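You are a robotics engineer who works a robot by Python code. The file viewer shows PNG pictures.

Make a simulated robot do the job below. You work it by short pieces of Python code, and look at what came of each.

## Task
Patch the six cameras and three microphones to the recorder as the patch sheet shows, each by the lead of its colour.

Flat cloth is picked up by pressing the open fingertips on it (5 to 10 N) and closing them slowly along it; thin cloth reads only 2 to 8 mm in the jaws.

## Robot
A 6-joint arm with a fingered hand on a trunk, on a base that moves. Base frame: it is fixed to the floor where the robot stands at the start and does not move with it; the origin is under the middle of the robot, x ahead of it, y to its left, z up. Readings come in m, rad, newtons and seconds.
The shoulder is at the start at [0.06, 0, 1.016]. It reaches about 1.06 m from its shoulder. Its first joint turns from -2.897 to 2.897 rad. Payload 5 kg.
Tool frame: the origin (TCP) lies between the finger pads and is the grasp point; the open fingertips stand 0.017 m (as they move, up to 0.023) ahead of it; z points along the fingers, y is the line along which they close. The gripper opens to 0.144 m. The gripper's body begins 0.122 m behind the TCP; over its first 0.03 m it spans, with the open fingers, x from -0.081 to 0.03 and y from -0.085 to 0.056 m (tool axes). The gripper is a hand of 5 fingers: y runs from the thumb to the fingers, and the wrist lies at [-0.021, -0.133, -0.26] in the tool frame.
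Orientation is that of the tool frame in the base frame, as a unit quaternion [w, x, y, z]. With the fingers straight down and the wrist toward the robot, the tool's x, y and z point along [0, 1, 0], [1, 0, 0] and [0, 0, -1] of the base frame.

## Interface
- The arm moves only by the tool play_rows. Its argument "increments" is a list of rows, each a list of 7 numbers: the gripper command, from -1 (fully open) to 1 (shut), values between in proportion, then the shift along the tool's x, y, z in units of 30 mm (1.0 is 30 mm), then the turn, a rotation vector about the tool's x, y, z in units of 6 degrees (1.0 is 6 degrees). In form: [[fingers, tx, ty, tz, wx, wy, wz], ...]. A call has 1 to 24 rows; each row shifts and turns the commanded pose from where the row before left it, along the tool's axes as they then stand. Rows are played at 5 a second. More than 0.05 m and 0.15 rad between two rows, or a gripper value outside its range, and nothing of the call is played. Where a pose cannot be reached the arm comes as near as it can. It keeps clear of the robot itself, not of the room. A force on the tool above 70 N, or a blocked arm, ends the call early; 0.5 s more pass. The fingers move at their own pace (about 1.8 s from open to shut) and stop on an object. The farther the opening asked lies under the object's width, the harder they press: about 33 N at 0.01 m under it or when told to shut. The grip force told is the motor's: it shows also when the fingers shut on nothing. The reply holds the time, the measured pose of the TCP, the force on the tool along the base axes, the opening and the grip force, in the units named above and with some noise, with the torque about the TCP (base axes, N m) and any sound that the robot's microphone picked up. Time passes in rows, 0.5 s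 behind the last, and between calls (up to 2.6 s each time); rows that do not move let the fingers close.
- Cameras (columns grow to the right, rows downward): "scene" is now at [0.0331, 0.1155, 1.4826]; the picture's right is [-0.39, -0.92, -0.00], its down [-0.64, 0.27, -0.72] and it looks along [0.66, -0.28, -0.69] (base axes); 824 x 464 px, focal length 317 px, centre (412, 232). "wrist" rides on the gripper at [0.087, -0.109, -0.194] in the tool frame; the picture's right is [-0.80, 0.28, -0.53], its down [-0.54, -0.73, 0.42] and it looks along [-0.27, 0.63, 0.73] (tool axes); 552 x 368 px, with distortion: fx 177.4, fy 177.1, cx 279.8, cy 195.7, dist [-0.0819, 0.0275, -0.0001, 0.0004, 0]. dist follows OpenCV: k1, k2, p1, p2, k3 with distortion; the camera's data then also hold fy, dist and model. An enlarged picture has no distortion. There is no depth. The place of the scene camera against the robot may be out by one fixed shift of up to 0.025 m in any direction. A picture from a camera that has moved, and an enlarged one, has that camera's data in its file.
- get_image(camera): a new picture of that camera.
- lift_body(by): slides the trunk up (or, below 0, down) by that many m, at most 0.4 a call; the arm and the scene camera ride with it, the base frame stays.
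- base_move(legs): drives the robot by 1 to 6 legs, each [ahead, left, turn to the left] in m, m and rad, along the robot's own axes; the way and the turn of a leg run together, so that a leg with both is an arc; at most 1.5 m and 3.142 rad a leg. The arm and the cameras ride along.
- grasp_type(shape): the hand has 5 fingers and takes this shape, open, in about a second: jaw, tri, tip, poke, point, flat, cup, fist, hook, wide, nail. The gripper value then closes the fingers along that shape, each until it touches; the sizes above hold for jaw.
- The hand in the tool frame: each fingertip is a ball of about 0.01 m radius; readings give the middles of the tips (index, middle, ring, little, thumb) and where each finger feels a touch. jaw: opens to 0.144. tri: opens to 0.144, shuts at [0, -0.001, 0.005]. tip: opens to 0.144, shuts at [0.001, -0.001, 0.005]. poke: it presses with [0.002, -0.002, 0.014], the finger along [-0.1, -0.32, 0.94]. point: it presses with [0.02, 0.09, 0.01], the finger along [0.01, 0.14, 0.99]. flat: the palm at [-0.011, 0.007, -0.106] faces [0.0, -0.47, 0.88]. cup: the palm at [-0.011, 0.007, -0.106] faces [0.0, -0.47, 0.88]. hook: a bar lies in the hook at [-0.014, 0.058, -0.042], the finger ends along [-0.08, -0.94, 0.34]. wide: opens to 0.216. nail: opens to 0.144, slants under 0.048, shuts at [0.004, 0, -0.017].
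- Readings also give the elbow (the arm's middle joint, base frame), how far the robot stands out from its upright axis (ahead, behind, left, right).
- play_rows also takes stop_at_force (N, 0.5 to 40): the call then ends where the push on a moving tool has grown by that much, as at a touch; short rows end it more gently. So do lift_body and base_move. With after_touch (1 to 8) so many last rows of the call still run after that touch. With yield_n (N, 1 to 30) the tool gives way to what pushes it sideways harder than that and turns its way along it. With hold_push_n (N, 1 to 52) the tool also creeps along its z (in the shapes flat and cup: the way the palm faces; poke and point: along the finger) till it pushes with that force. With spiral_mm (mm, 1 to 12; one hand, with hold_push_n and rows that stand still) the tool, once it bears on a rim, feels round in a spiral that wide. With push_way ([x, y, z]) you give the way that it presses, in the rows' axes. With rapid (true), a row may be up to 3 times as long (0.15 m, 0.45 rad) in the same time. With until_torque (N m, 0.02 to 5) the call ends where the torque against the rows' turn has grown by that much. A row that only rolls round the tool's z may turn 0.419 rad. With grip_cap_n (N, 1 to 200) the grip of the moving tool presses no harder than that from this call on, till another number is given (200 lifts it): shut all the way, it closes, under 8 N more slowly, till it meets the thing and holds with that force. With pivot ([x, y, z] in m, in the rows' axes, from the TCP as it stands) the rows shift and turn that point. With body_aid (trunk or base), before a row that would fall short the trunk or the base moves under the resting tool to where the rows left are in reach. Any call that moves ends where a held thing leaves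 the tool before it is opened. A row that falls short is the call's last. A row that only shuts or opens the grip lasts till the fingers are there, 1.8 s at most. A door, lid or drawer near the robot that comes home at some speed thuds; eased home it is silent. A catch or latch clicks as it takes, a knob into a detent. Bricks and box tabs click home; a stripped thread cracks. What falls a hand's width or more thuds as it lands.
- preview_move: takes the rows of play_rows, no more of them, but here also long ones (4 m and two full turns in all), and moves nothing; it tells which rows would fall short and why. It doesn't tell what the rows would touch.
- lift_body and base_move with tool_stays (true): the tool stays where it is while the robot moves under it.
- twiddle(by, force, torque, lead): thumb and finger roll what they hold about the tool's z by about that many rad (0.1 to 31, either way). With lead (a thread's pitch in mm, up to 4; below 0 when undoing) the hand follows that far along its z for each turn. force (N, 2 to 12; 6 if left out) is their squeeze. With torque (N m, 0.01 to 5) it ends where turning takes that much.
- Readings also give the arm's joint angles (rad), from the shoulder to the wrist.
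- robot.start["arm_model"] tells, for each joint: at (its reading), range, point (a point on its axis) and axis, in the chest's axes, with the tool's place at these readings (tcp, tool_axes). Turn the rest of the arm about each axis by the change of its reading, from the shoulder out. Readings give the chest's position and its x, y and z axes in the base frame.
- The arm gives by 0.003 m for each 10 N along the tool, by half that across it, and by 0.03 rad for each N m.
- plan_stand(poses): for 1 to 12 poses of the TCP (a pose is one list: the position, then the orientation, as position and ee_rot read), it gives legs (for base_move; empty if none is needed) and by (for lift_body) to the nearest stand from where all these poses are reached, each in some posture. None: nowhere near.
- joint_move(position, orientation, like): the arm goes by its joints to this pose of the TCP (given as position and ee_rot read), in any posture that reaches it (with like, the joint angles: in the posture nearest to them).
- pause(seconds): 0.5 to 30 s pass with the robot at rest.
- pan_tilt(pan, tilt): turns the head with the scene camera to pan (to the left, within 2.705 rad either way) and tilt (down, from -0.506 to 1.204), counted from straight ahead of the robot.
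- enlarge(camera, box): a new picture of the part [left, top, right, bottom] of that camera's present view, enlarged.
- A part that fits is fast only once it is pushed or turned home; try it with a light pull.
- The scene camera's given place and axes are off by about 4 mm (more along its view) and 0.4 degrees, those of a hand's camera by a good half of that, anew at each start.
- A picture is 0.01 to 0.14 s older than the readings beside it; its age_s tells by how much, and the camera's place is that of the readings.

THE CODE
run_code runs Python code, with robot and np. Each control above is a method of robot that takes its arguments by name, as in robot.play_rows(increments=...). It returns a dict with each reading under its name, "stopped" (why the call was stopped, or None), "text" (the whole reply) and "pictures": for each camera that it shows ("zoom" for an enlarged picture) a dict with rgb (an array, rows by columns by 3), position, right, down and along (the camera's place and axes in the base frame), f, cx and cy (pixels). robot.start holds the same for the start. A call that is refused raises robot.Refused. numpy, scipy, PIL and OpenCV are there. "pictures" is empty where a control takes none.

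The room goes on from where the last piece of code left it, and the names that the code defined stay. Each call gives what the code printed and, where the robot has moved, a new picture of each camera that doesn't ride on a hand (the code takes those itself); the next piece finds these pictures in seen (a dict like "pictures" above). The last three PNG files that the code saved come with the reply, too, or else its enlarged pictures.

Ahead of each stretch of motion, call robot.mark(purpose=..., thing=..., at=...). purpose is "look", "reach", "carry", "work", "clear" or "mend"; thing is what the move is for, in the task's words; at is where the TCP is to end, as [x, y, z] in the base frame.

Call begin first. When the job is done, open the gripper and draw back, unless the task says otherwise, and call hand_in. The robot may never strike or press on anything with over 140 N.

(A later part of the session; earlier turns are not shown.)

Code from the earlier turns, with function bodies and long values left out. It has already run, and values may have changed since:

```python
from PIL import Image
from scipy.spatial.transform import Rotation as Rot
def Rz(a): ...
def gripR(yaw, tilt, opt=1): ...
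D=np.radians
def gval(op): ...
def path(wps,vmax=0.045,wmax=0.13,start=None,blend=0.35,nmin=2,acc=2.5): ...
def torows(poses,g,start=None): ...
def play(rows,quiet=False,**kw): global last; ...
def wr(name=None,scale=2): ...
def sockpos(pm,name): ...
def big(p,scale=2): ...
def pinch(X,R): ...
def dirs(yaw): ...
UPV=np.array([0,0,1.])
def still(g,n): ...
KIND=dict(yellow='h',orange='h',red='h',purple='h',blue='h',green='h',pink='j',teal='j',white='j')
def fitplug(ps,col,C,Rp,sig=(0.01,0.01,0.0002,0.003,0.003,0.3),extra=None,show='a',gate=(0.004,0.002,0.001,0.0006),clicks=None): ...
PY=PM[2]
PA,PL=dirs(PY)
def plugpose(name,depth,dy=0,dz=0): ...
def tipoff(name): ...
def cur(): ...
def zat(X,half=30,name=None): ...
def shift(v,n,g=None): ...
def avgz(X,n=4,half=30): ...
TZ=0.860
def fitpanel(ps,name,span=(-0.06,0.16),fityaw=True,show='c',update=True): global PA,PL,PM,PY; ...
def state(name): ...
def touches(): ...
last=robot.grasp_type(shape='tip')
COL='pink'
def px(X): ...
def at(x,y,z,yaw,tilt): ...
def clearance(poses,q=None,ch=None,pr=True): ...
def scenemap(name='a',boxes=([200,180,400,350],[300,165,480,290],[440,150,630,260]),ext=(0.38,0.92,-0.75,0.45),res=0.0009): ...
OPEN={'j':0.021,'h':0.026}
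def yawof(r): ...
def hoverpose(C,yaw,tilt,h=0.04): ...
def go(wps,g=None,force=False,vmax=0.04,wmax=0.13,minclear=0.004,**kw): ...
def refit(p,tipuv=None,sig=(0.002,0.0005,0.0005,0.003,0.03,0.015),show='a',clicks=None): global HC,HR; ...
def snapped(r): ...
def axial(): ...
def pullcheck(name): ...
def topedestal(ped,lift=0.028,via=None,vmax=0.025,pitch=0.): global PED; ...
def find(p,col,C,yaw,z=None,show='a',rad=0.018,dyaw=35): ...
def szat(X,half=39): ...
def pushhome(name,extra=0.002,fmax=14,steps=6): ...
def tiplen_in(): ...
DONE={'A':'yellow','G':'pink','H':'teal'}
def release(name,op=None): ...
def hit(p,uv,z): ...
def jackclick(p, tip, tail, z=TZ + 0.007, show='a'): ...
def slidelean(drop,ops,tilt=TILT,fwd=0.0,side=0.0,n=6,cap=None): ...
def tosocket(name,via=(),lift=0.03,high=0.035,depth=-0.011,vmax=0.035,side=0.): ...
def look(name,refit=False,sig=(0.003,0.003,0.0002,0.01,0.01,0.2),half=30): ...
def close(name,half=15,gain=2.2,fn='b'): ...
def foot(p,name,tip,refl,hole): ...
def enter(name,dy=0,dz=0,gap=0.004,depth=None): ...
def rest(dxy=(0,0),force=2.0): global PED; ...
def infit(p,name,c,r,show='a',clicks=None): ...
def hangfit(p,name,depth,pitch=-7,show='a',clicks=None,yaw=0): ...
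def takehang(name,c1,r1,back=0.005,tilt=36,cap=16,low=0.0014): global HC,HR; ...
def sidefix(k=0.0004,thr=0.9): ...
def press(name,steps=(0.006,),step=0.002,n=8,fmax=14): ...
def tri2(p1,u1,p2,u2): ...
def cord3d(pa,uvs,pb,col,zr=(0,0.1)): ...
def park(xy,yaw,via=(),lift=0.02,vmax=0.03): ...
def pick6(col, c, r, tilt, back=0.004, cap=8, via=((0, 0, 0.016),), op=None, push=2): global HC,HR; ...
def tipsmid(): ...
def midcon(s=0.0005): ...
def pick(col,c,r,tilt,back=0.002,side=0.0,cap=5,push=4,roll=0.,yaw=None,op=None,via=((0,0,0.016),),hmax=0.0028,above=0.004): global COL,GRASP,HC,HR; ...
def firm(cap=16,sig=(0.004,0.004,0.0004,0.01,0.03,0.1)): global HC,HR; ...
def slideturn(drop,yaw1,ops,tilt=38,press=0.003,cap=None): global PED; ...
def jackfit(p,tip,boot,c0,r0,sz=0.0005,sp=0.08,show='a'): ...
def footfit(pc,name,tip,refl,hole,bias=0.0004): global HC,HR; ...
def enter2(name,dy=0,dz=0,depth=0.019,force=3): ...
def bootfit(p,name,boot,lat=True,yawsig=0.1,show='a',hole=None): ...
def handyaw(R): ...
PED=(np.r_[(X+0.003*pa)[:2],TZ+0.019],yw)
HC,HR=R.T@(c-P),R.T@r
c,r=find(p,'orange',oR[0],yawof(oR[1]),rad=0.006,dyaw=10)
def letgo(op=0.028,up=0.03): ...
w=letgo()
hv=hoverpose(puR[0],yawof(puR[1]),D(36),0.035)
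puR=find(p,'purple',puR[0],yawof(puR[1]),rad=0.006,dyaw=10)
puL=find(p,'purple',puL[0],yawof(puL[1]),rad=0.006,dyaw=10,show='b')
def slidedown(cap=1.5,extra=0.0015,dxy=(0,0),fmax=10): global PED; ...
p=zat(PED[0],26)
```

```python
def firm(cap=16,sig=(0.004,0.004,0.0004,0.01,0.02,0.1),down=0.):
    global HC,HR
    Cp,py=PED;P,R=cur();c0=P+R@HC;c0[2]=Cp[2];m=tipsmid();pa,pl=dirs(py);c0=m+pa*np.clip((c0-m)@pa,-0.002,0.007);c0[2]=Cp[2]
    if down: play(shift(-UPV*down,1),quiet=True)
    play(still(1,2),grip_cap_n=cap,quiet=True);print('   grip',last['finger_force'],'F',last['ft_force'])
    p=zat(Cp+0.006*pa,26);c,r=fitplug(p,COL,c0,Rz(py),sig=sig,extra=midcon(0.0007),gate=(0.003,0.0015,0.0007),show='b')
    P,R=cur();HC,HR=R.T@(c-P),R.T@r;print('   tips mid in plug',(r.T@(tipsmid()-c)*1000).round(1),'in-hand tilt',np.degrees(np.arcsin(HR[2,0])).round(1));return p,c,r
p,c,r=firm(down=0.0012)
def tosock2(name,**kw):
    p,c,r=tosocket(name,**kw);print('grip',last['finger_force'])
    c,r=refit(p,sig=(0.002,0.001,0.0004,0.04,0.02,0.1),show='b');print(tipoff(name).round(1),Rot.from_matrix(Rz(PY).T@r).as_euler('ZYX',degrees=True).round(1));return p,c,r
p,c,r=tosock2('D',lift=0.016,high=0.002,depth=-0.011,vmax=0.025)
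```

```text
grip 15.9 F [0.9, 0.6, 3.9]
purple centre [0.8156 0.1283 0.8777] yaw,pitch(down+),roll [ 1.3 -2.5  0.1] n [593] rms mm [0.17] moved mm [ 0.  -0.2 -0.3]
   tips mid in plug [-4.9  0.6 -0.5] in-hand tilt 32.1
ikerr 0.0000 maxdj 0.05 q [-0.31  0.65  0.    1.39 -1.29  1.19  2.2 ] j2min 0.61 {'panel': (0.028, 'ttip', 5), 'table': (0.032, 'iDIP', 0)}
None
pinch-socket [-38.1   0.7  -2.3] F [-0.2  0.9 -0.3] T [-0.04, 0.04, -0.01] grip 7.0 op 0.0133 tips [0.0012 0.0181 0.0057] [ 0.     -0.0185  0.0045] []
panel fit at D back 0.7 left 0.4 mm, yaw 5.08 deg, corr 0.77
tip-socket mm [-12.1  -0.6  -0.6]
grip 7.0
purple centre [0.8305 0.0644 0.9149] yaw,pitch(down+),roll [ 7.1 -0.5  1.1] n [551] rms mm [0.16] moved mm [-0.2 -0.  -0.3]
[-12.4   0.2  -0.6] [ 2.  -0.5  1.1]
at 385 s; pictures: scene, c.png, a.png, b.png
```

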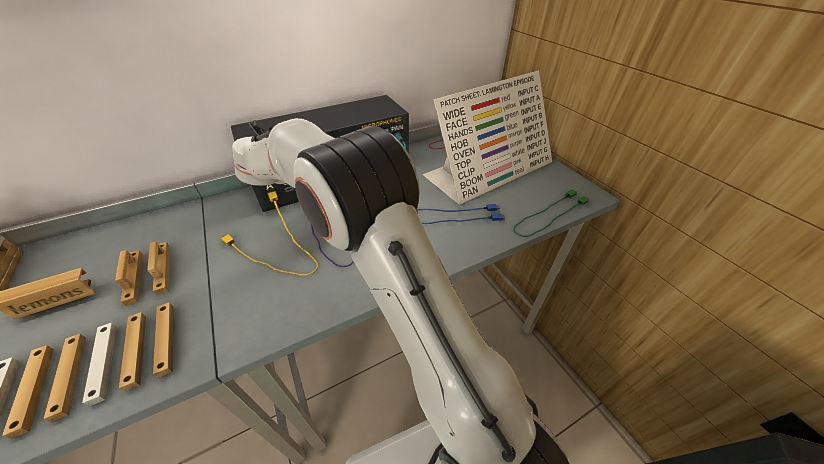

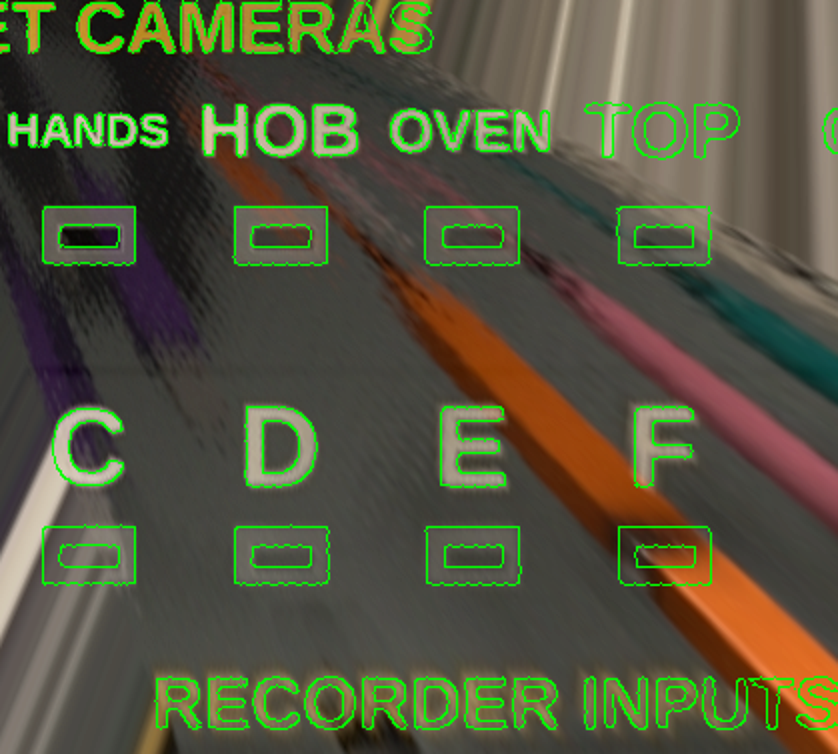

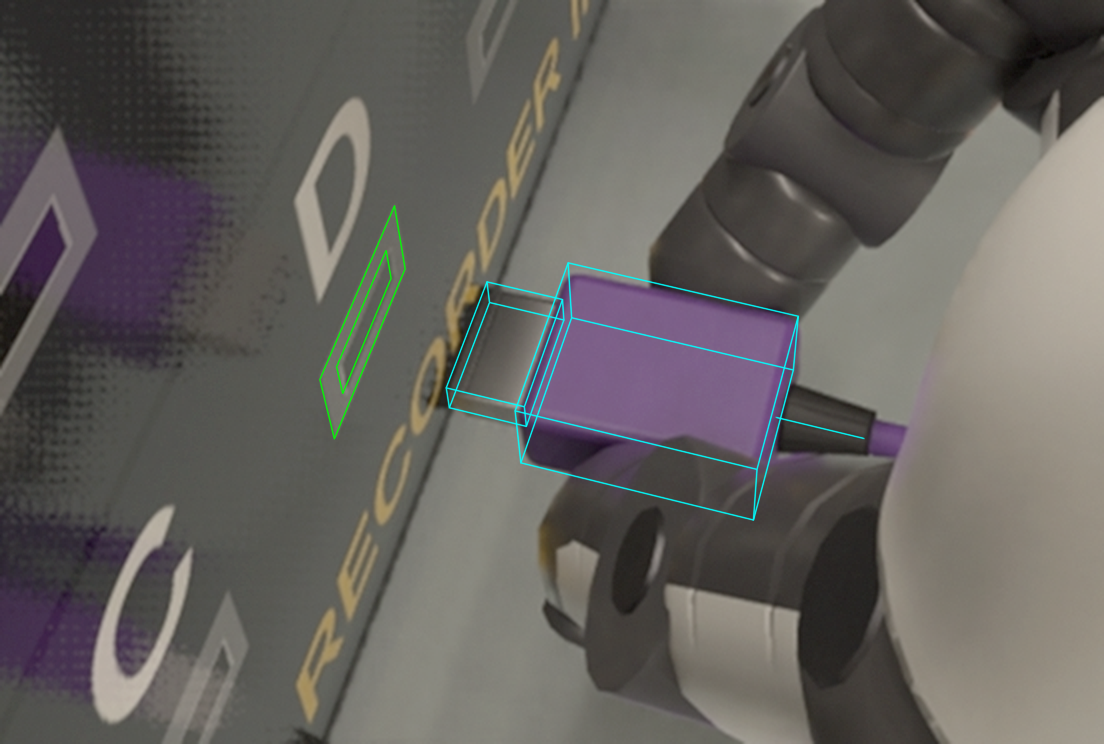

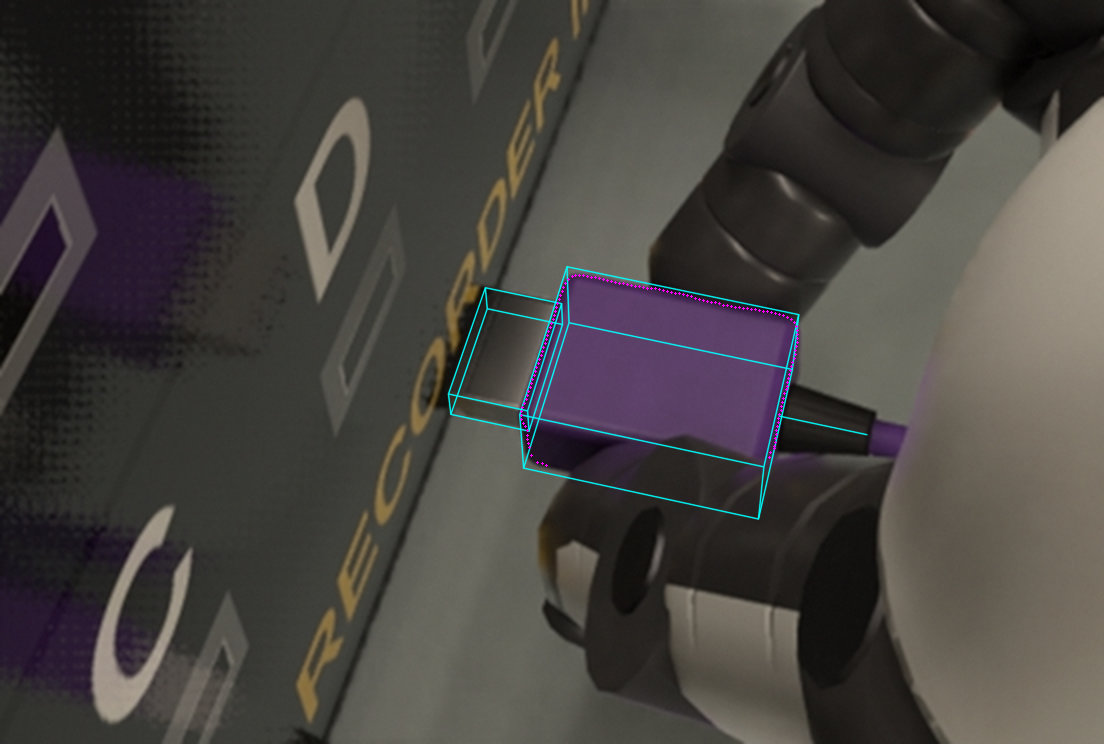

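```python
robot.mark(purpose='work',thing='purple plug into recorder input D',at=list(map(float,plugpose('D',0.009)[0])))
ps=path([plugpose('D',-0.0035)],vmax=0.006,wmax=0.05);play(torows(ps,1)+still(1,1),quiet=True,grip_cap_n=17);state('D')
p,c,r=look('D');pc=close('D',gain=2.0)
```

```text
pinch-socket [-29.7  -0.   -1. ] F [ 0.2 -0.3 -0.2] T [-0.02, 0.0, -0.03] grip 7.5 op 0.0137 tips [0.0012 0.0181 0.0057] [ 0.     -0.0185  0.0045] []
tip-socket mm [-3.3 -0.4 -0.9]
at 386 s; pictures: scene, a.png, b.png
```

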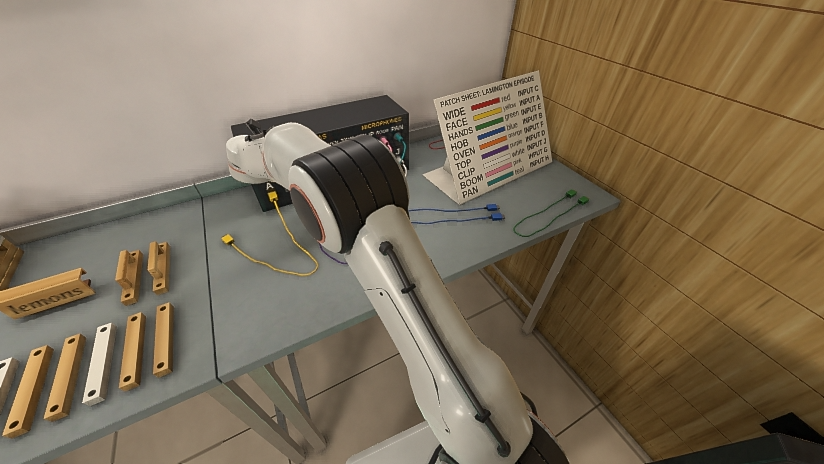

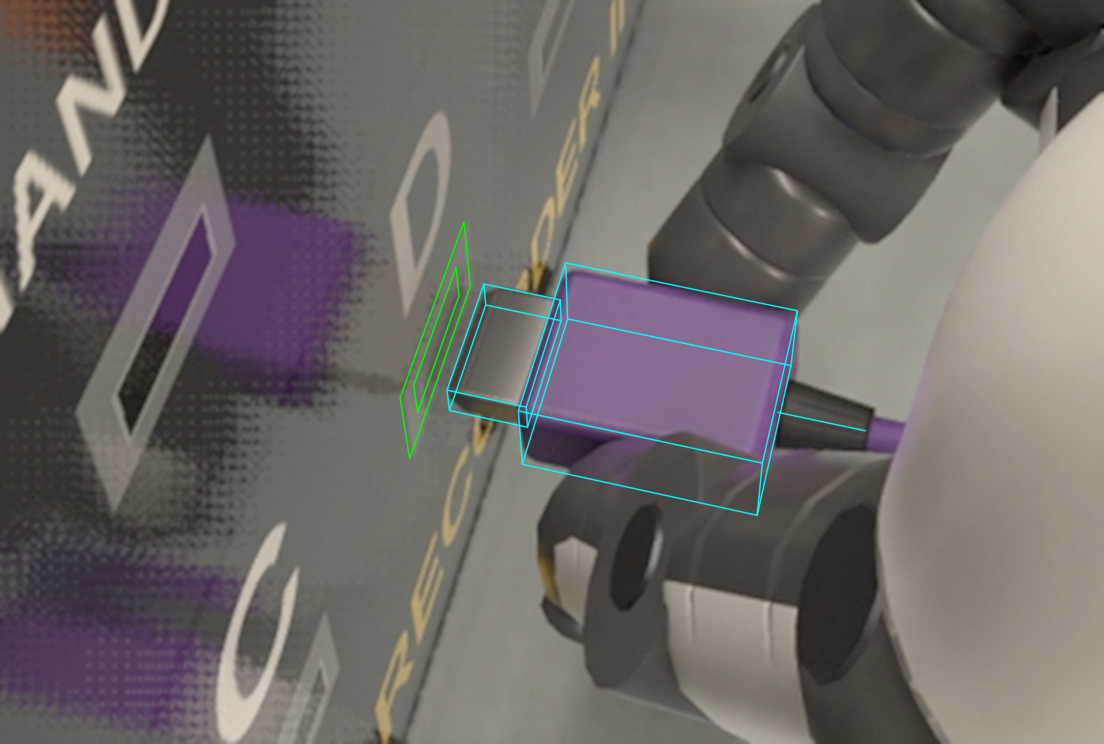

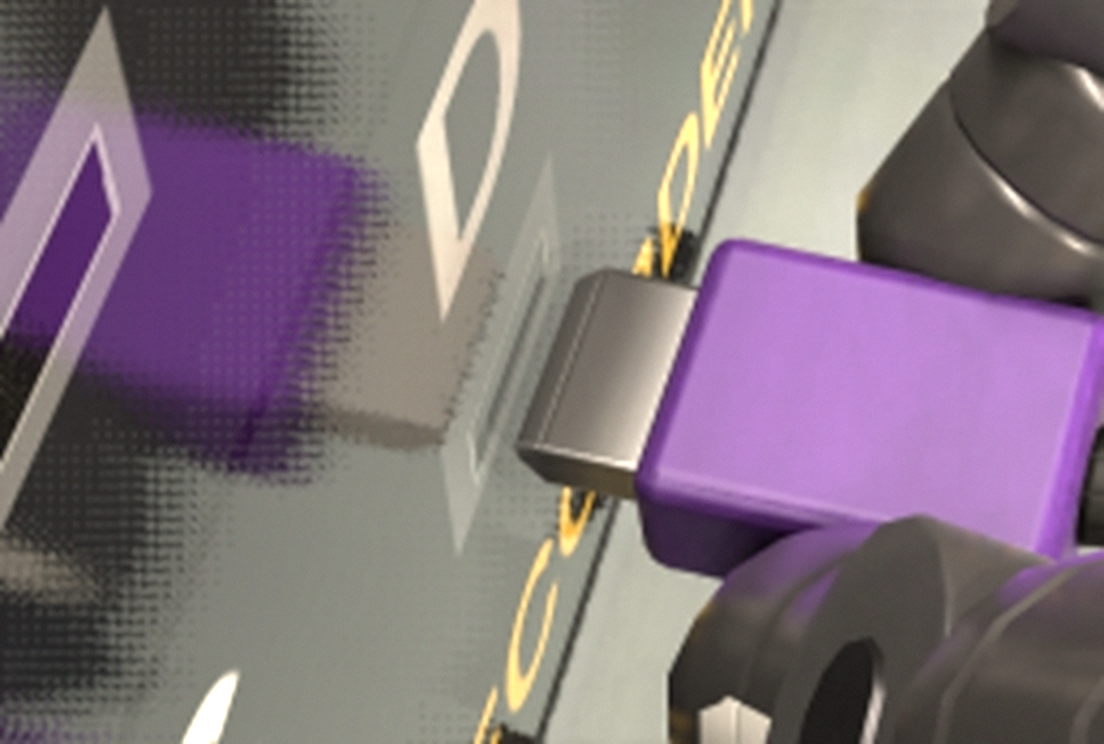

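```python
e=foot(pc,'D',(551,362),(476,347),(506,338))
play(still(1,1),grip_cap_n=30,quiet=True);state('D')
```

```text
foot-hole mm [-0.  -0.9 -3.6]
pinch-socket [-29.6  -0.1  -1.1] F [ 0.3 -0.1 -0.5] T [0.02, -0.01, 0.0] grip 13.3 op 0.0139 tips [0.0016 0.017  0.0065] [ 0.0014 -0.0167  0.0043] []
at 386 s; pictures: scene
```

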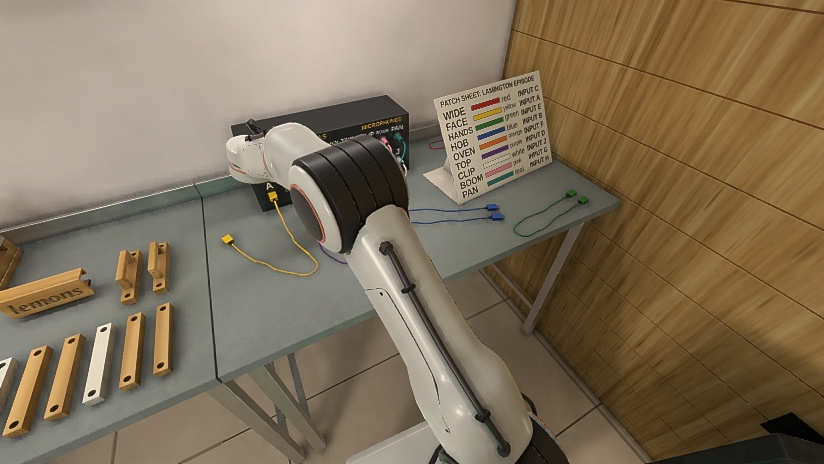

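```python
play(shift(UPV*0.0022+PL*0.0005,1),grip_cap_n=36,quiet=True);state('D')
pc=close('D',gain=2.0,fn='c')
r_=play(shift(PA*0.0075,4),stop_at_force=4,quiet=True);print(bool(r_['stopped']),tipoff('D').round(1));state('D');pc=close('D',gain=2.0)
```

```text
pinch-socket [-29.7   0.3   0.7] F [-0.5  0.1  0.5] T [0.01, -0.03, 0.01] grip 14.8 op 0.0135 tips [0.0004 0.0169 0.0057] [ 0.0014 -0.0167  0.0043] []
True [ 3.  -0.2  0.4]
pinch-socket [-23.9   1.2  -0.1] F [-1.3  0.4  0.4] T [0.03, 0.0, 0.0] grip 26.3 op 0.013 tips [0.0004 0.0169 0.0057] [ 0.0014 -0.0167  0.0043] []
at 389 s; pictures: scene, c.png, b.png
```

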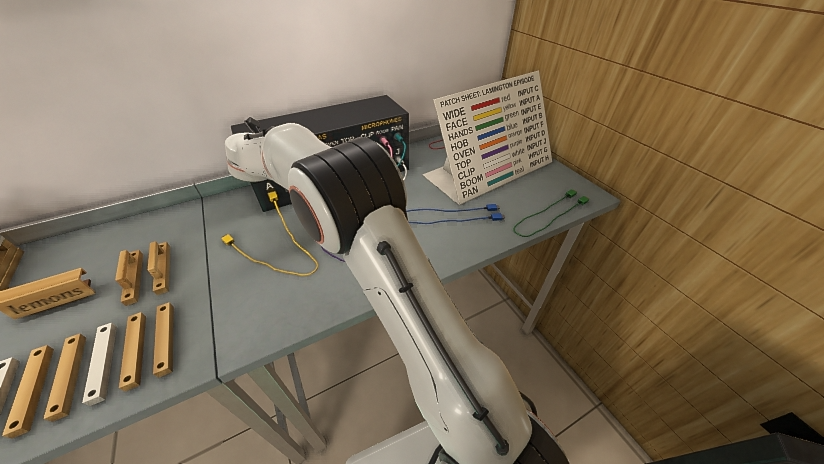

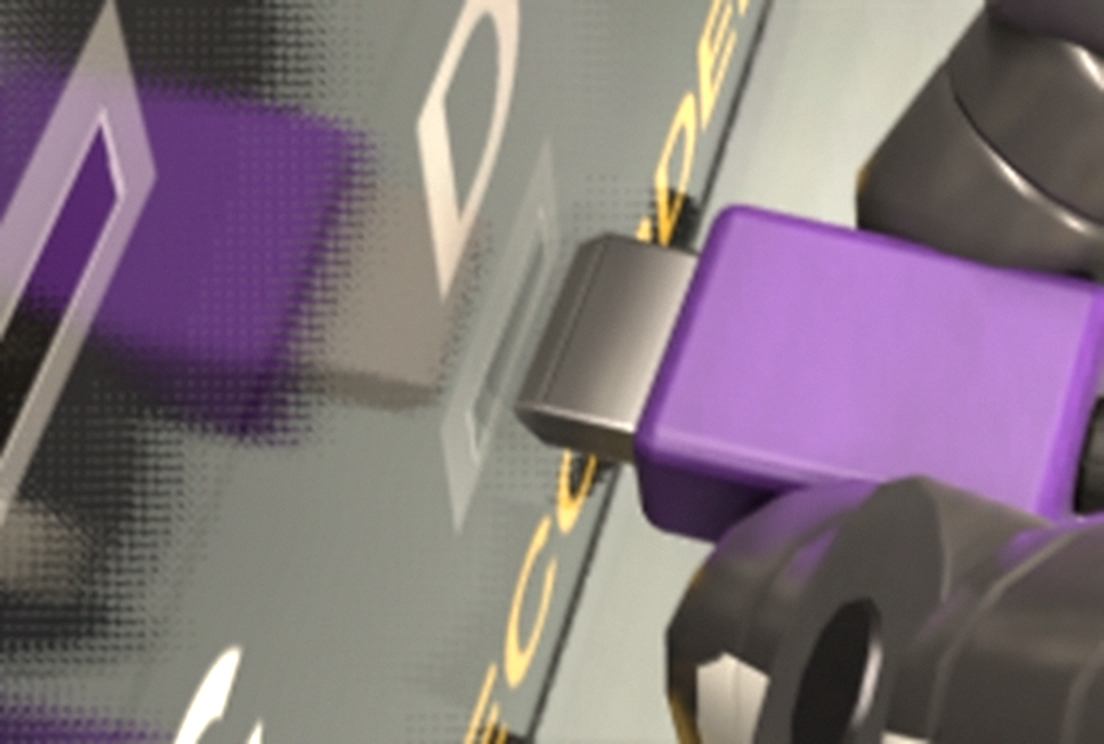

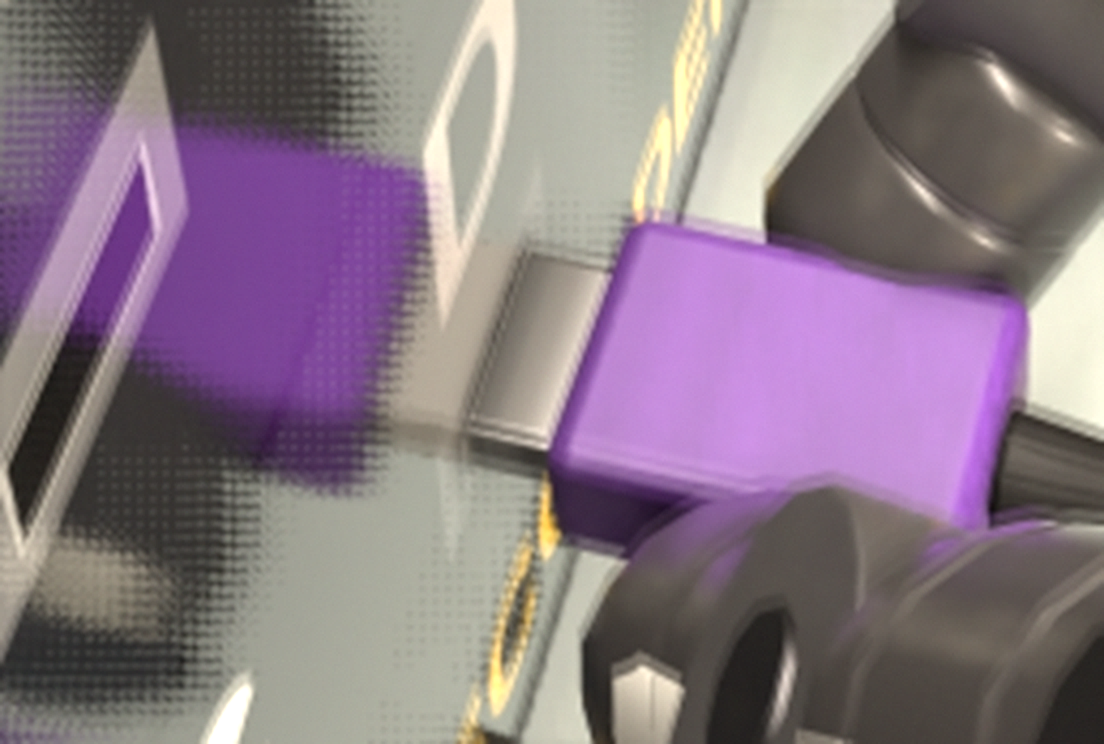

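```python
def press(name,steps=(0.006,),step=0.002,n=8,fmax=14,cap=None):
    ok=False
    for i,d in enumerate((list(steps)+[step]*n)[:n+1]):
        r_=play(shift(PA*d+sidefix(),max(1,int(round(d/0.003)))),quiet=True,**({'grip_cap_n':cap} if cap and i==0 else {}));state(name);ok=snapped(r_)
        if ok or -axial()>fmax: break
    print('snap' if ok else 'NO SNAP');return ok
ok=press('D',(0.006,0.003),cap=20)
if ok: print('holds',pullcheck('D'))
p,c,r=look('D')
```

```text
pinch-socket [-20.5   1.2   0.5] F [-8.8  0.1  0.3] T [0.0, 0.06, -0.02] grip 20.7 op 0.012 tips [0.0004 0.0169 0.0057] [-0.0006 -0.0167  0.0041] []
pinch-socket [-20.4  -0.6  -0.2] F [-15.2  -0.6  -0.9] T [0.07, 0.06, -0.05] grip 20.1 op 0.0125 tips [0.0017 0.0171 0.0059] [-0.0009 -0.0159  0.0043] []
NO SNAP
tip-socket mm [ 5.8 -1.8  0.6]
at 390 s; pictures: scene, a.png
```

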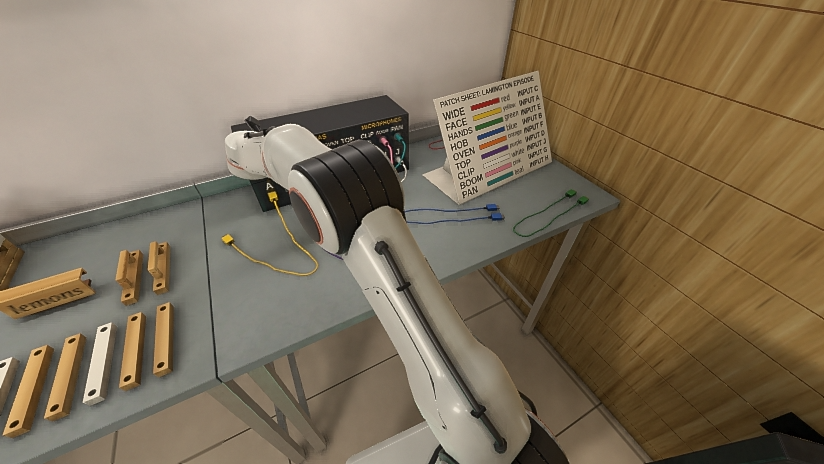

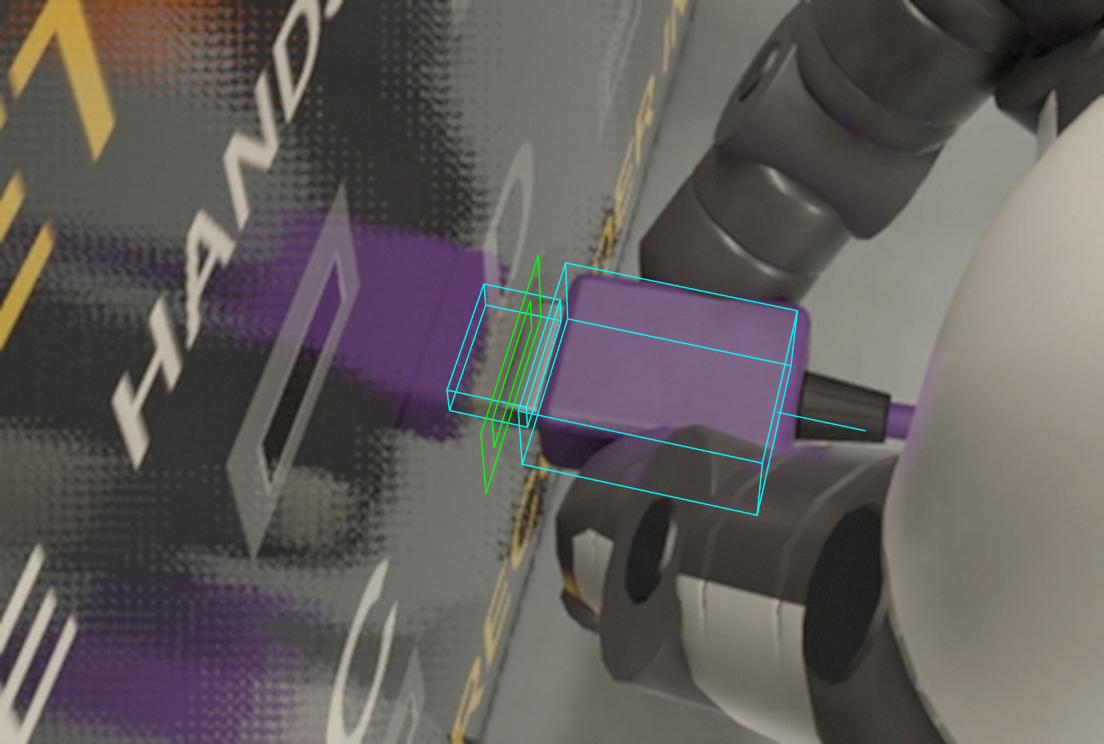

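```python
r_=play(shift(PL*0.0022-PA*0.0005,1)+still(1,1),quiet=True);state('D');ok=snapped(r_)
if not ok and -axial()<12.5: ok=press('D',(0.0015,),step=0.0015,n=4)
if ok: print('holds',pullcheck('D'))
p,c,r=look('D')
```

```text
pinch-socket [-18.2   3.    0.3] F [-11.4  -1.5  -0.4] T [0.01, 0.05, -0.06] grip 19.6 op 0.0131 tips [0.0011 0.0174 0.0055] [ 0.0003 -0.0158  0.0029] []
pinch-socket [-17.9   1.3   0.6] F [-10.1  -0.    0.1] T [0.01, 0.1, -0.02] grip 19.8 op 0.0131 tips [0.0011 0.0174 0.0055] [ 0.0003 -0.0158  0.0029] ['heard: snap']
snap
pinch-socket [-19.    2.8  -1.3] F [ 1.4  0.4 -2.6] T [-0.02, 0.01, 0.06] grip 20.1 op 0.0132 tips [0.0011 0.0174 0.0055] [ 0.0025 -0.0176  0.0037] []
pinch-socket [-19.3   3.   -1.4] F [ 4.  0. -2.] T [-0.04, -0.03, 0.08] grip 20.3 op 0.0132 tips [0.0011 0.0174 0.0055] [ 0.0025 -0.0176  0.0037] []
holds True
tip-socket mm [ 7.4  1.6 -0.5]
at 393 s; pictures: scene, a.png
```

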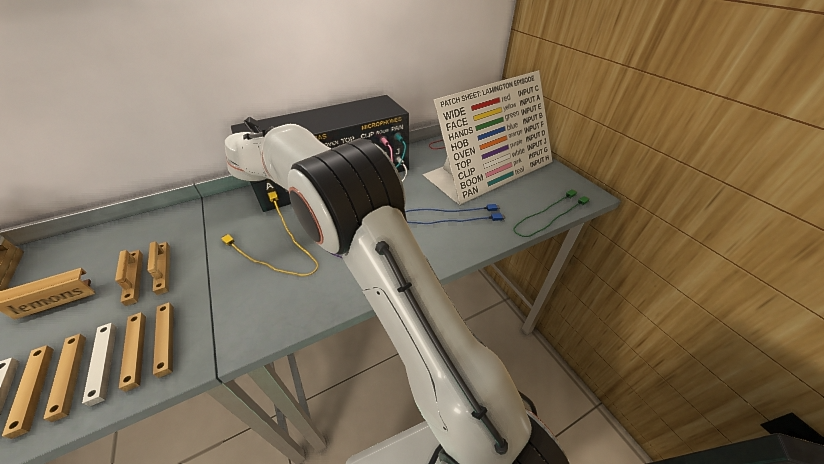

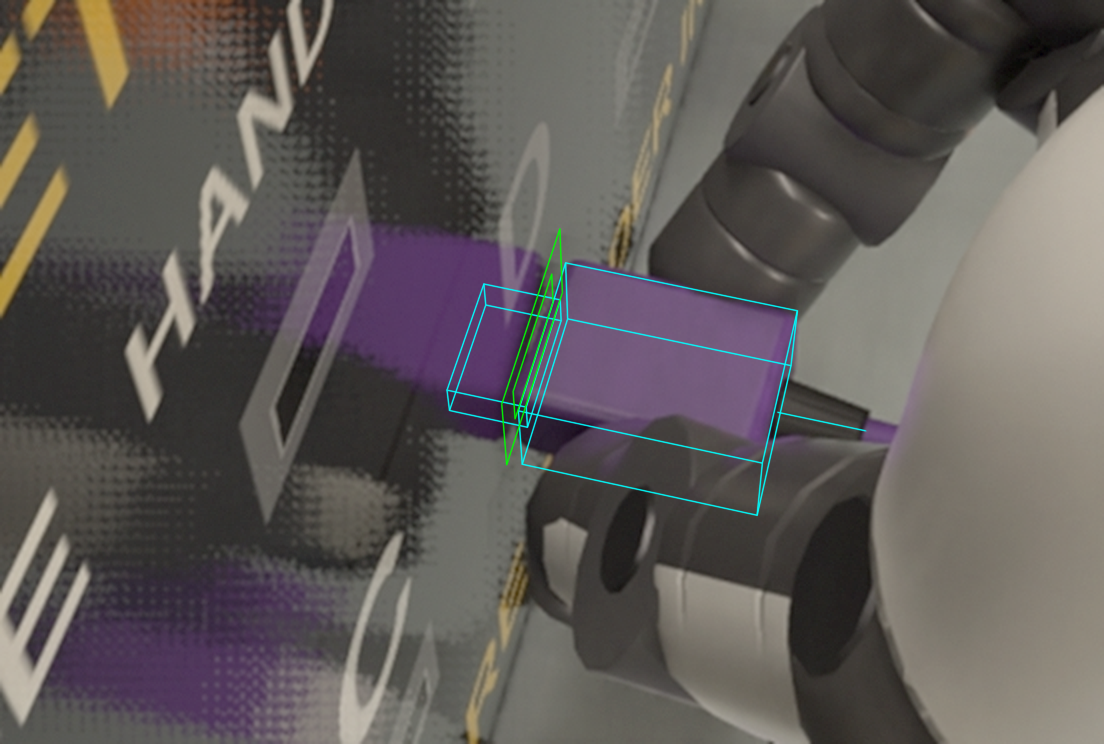

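```python
def release(name,op=None):
    P,R=cur();robot.mark(purpose='clear',thing=COL+' plug in '+name,at=list(map(float,P-R[:,2]*0.04)))
    play(still(gval(op or OPEN[KIND[COL]]+0.001),1),quiet=True);DONE[name]=COL
    P,R=cur();return (P-R[:,2]*0.035+UPV*0.004,R)
w=release('D')
pc=close('D',gain=2.0);pf=close('F',gain=2.0,fn='a',half=12)
```

```text
at 395 s; pictures: scene, b.png, a.png
```

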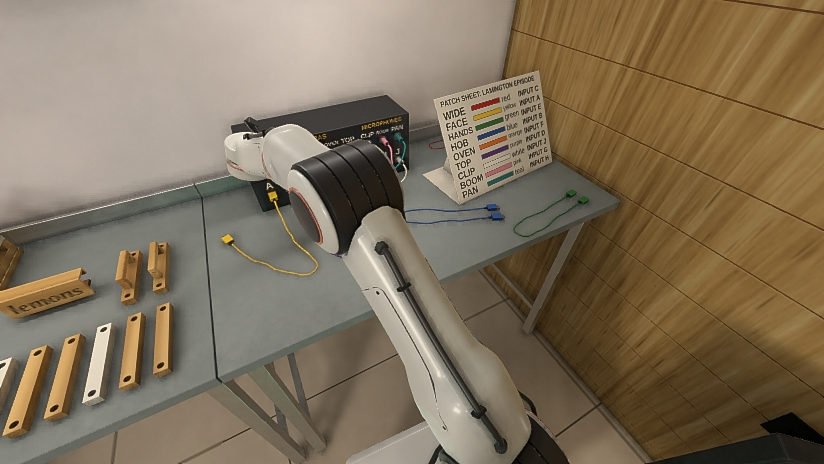

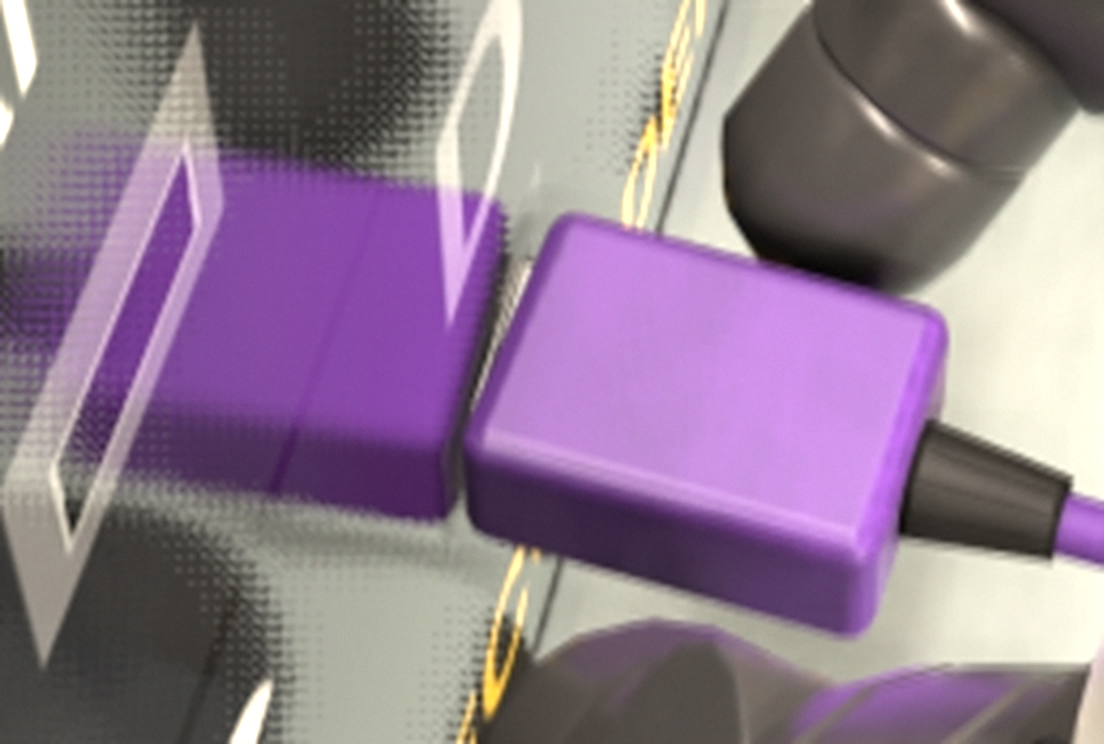

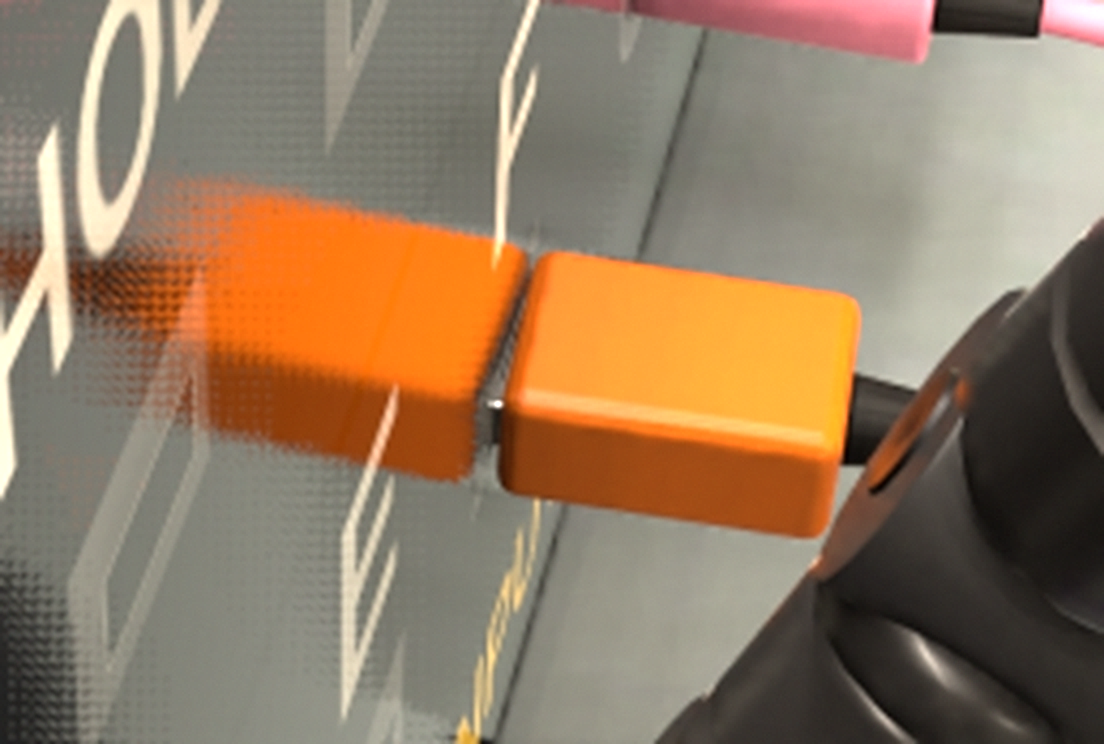

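```python
import types
names=[k for k,v in globals().items() if isinstance(v,types.FunctionType)]
s=robot.get_image(camera='scene')['pictures']['scene']
Image.fromarray(s['rgb']).resize((1648,928),Image.LANCZOS).save('a.png')
p=avgz(sockpos(PM,'D')-0.012*PA,3,40);im=big(p);im=np.clip(255*(im/255.)**0.7,0,255).astype(np.uint8);Image.fromarray(im).save('b.png')
wr('c')
```

```text
at 395 s; pictures: a.png, b.png, c.png
```

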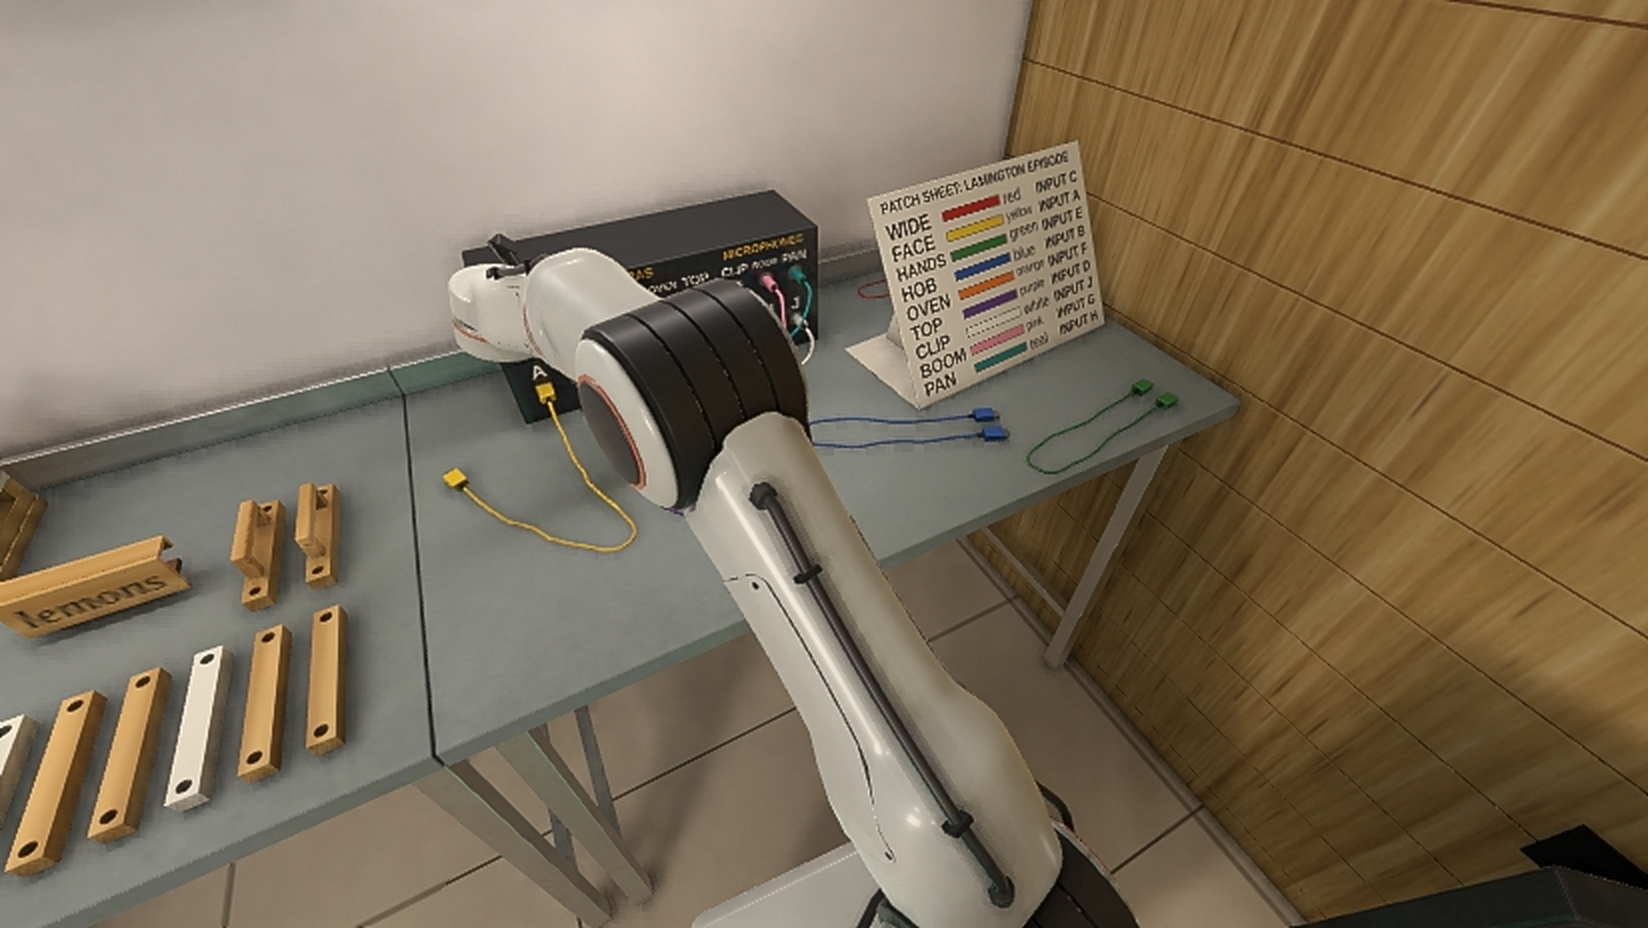

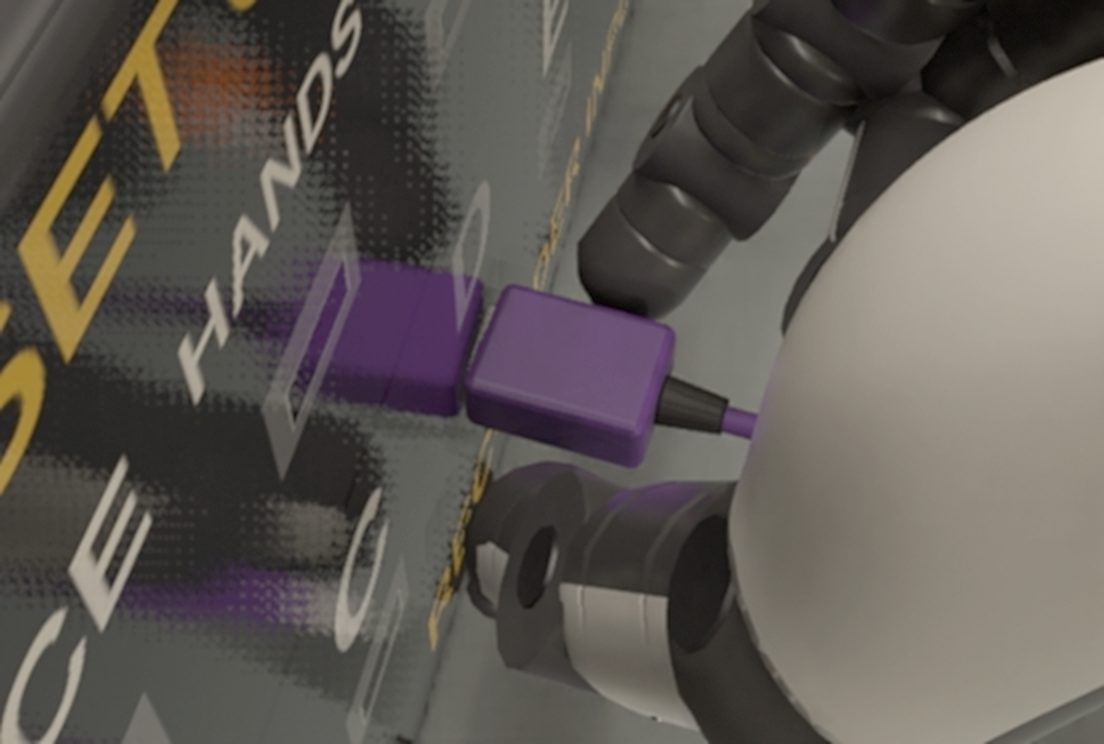

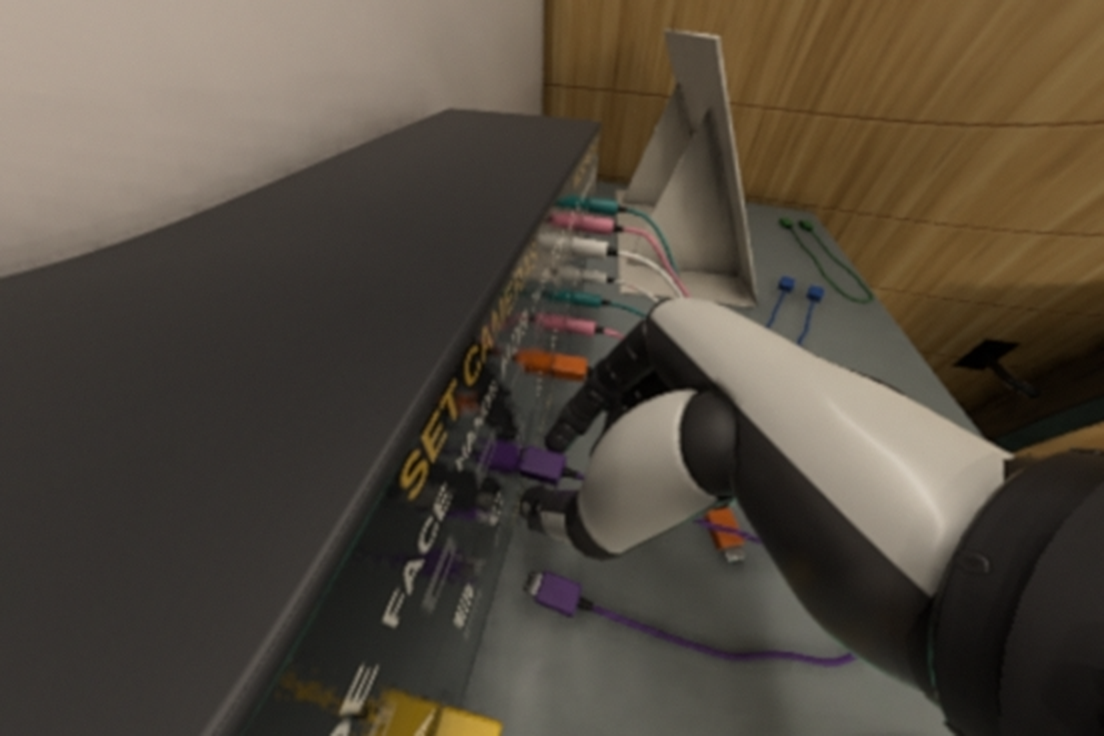

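```python
pz=szat([0.552,-0.635,TZ+0.006],24)
g1=find(pz,'green',np.array([0.573,-0.63,0]),D(-80),show='a')
g2=find(pz,'green',np.array([0.531,-0.639,0]),D(-80),show='b')
ps=scenemap('c')
hv=hoverpose(g1[0],yawof(g1[1]),D(36),0.035)
wps=[w,at(0.74,0.04,1.06,0,32),at(0.60,-0.25,1.07,-45,34),at(0.56,-0.50,0.98,-78,36),hv]
ps_=path(wps,vmax=0.045);print(len(ps_));b,e,q=clearance(ps_)
for g in (g1,g2): clearance([pinch(np.r_[g[0][:2],TZ+0.014],gripR(yawof(g[1]),D(36)))],q=q)
```

```text
coarse score 0.79 moved mm [-3.1 -1.4  0. ]
green centre [ 0.5695 -0.6314  0.866 ] yaw,pitch(down+),roll [-78.3  -0.   -0. ] n [264] rms mm [0.19] moved mm [-0.1 -0.3  0. ]
   coarse score 0.84 moved mm [-2.4 -1.8  0. ]
green centre [ 0.5287 -0.6409  0.866 ] yaw,pitch(down+),roll [-78.1  -0.   -0. ] n [345] rms mm [0.17] moved mm [0.1 0.1 0. ]
22
ikerr 0.0000 maxdj 0.13 q [ 0.6   1.06  0.    0.72 -1.44  1.84  2.1 ] j2min 0.21 {'sheet': (0.059, 'wrist', 21), 'panel': (0.016, 'ttip', 0), 'table': (0.052, 'iDIP', 21)}
ikerr 0.0000 maxdj 0.00 q [ 0.63  1.12  0.    0.69 -1.42  1.78  2.13] j2min 1.12 {'sheet': (0.052, 'wrist', 0), 'table': (0.019, 'iDIP', 0)}
ikerr 0.0000 maxdj 0.00 q [ 0.67  0.99  0.    0.93 -1.38  1.64  2.24] j2min 0.99 {'table': (0.019, 'iDIP', 0)}
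at 395 s; pictures: a.png, b.png, c.png
```

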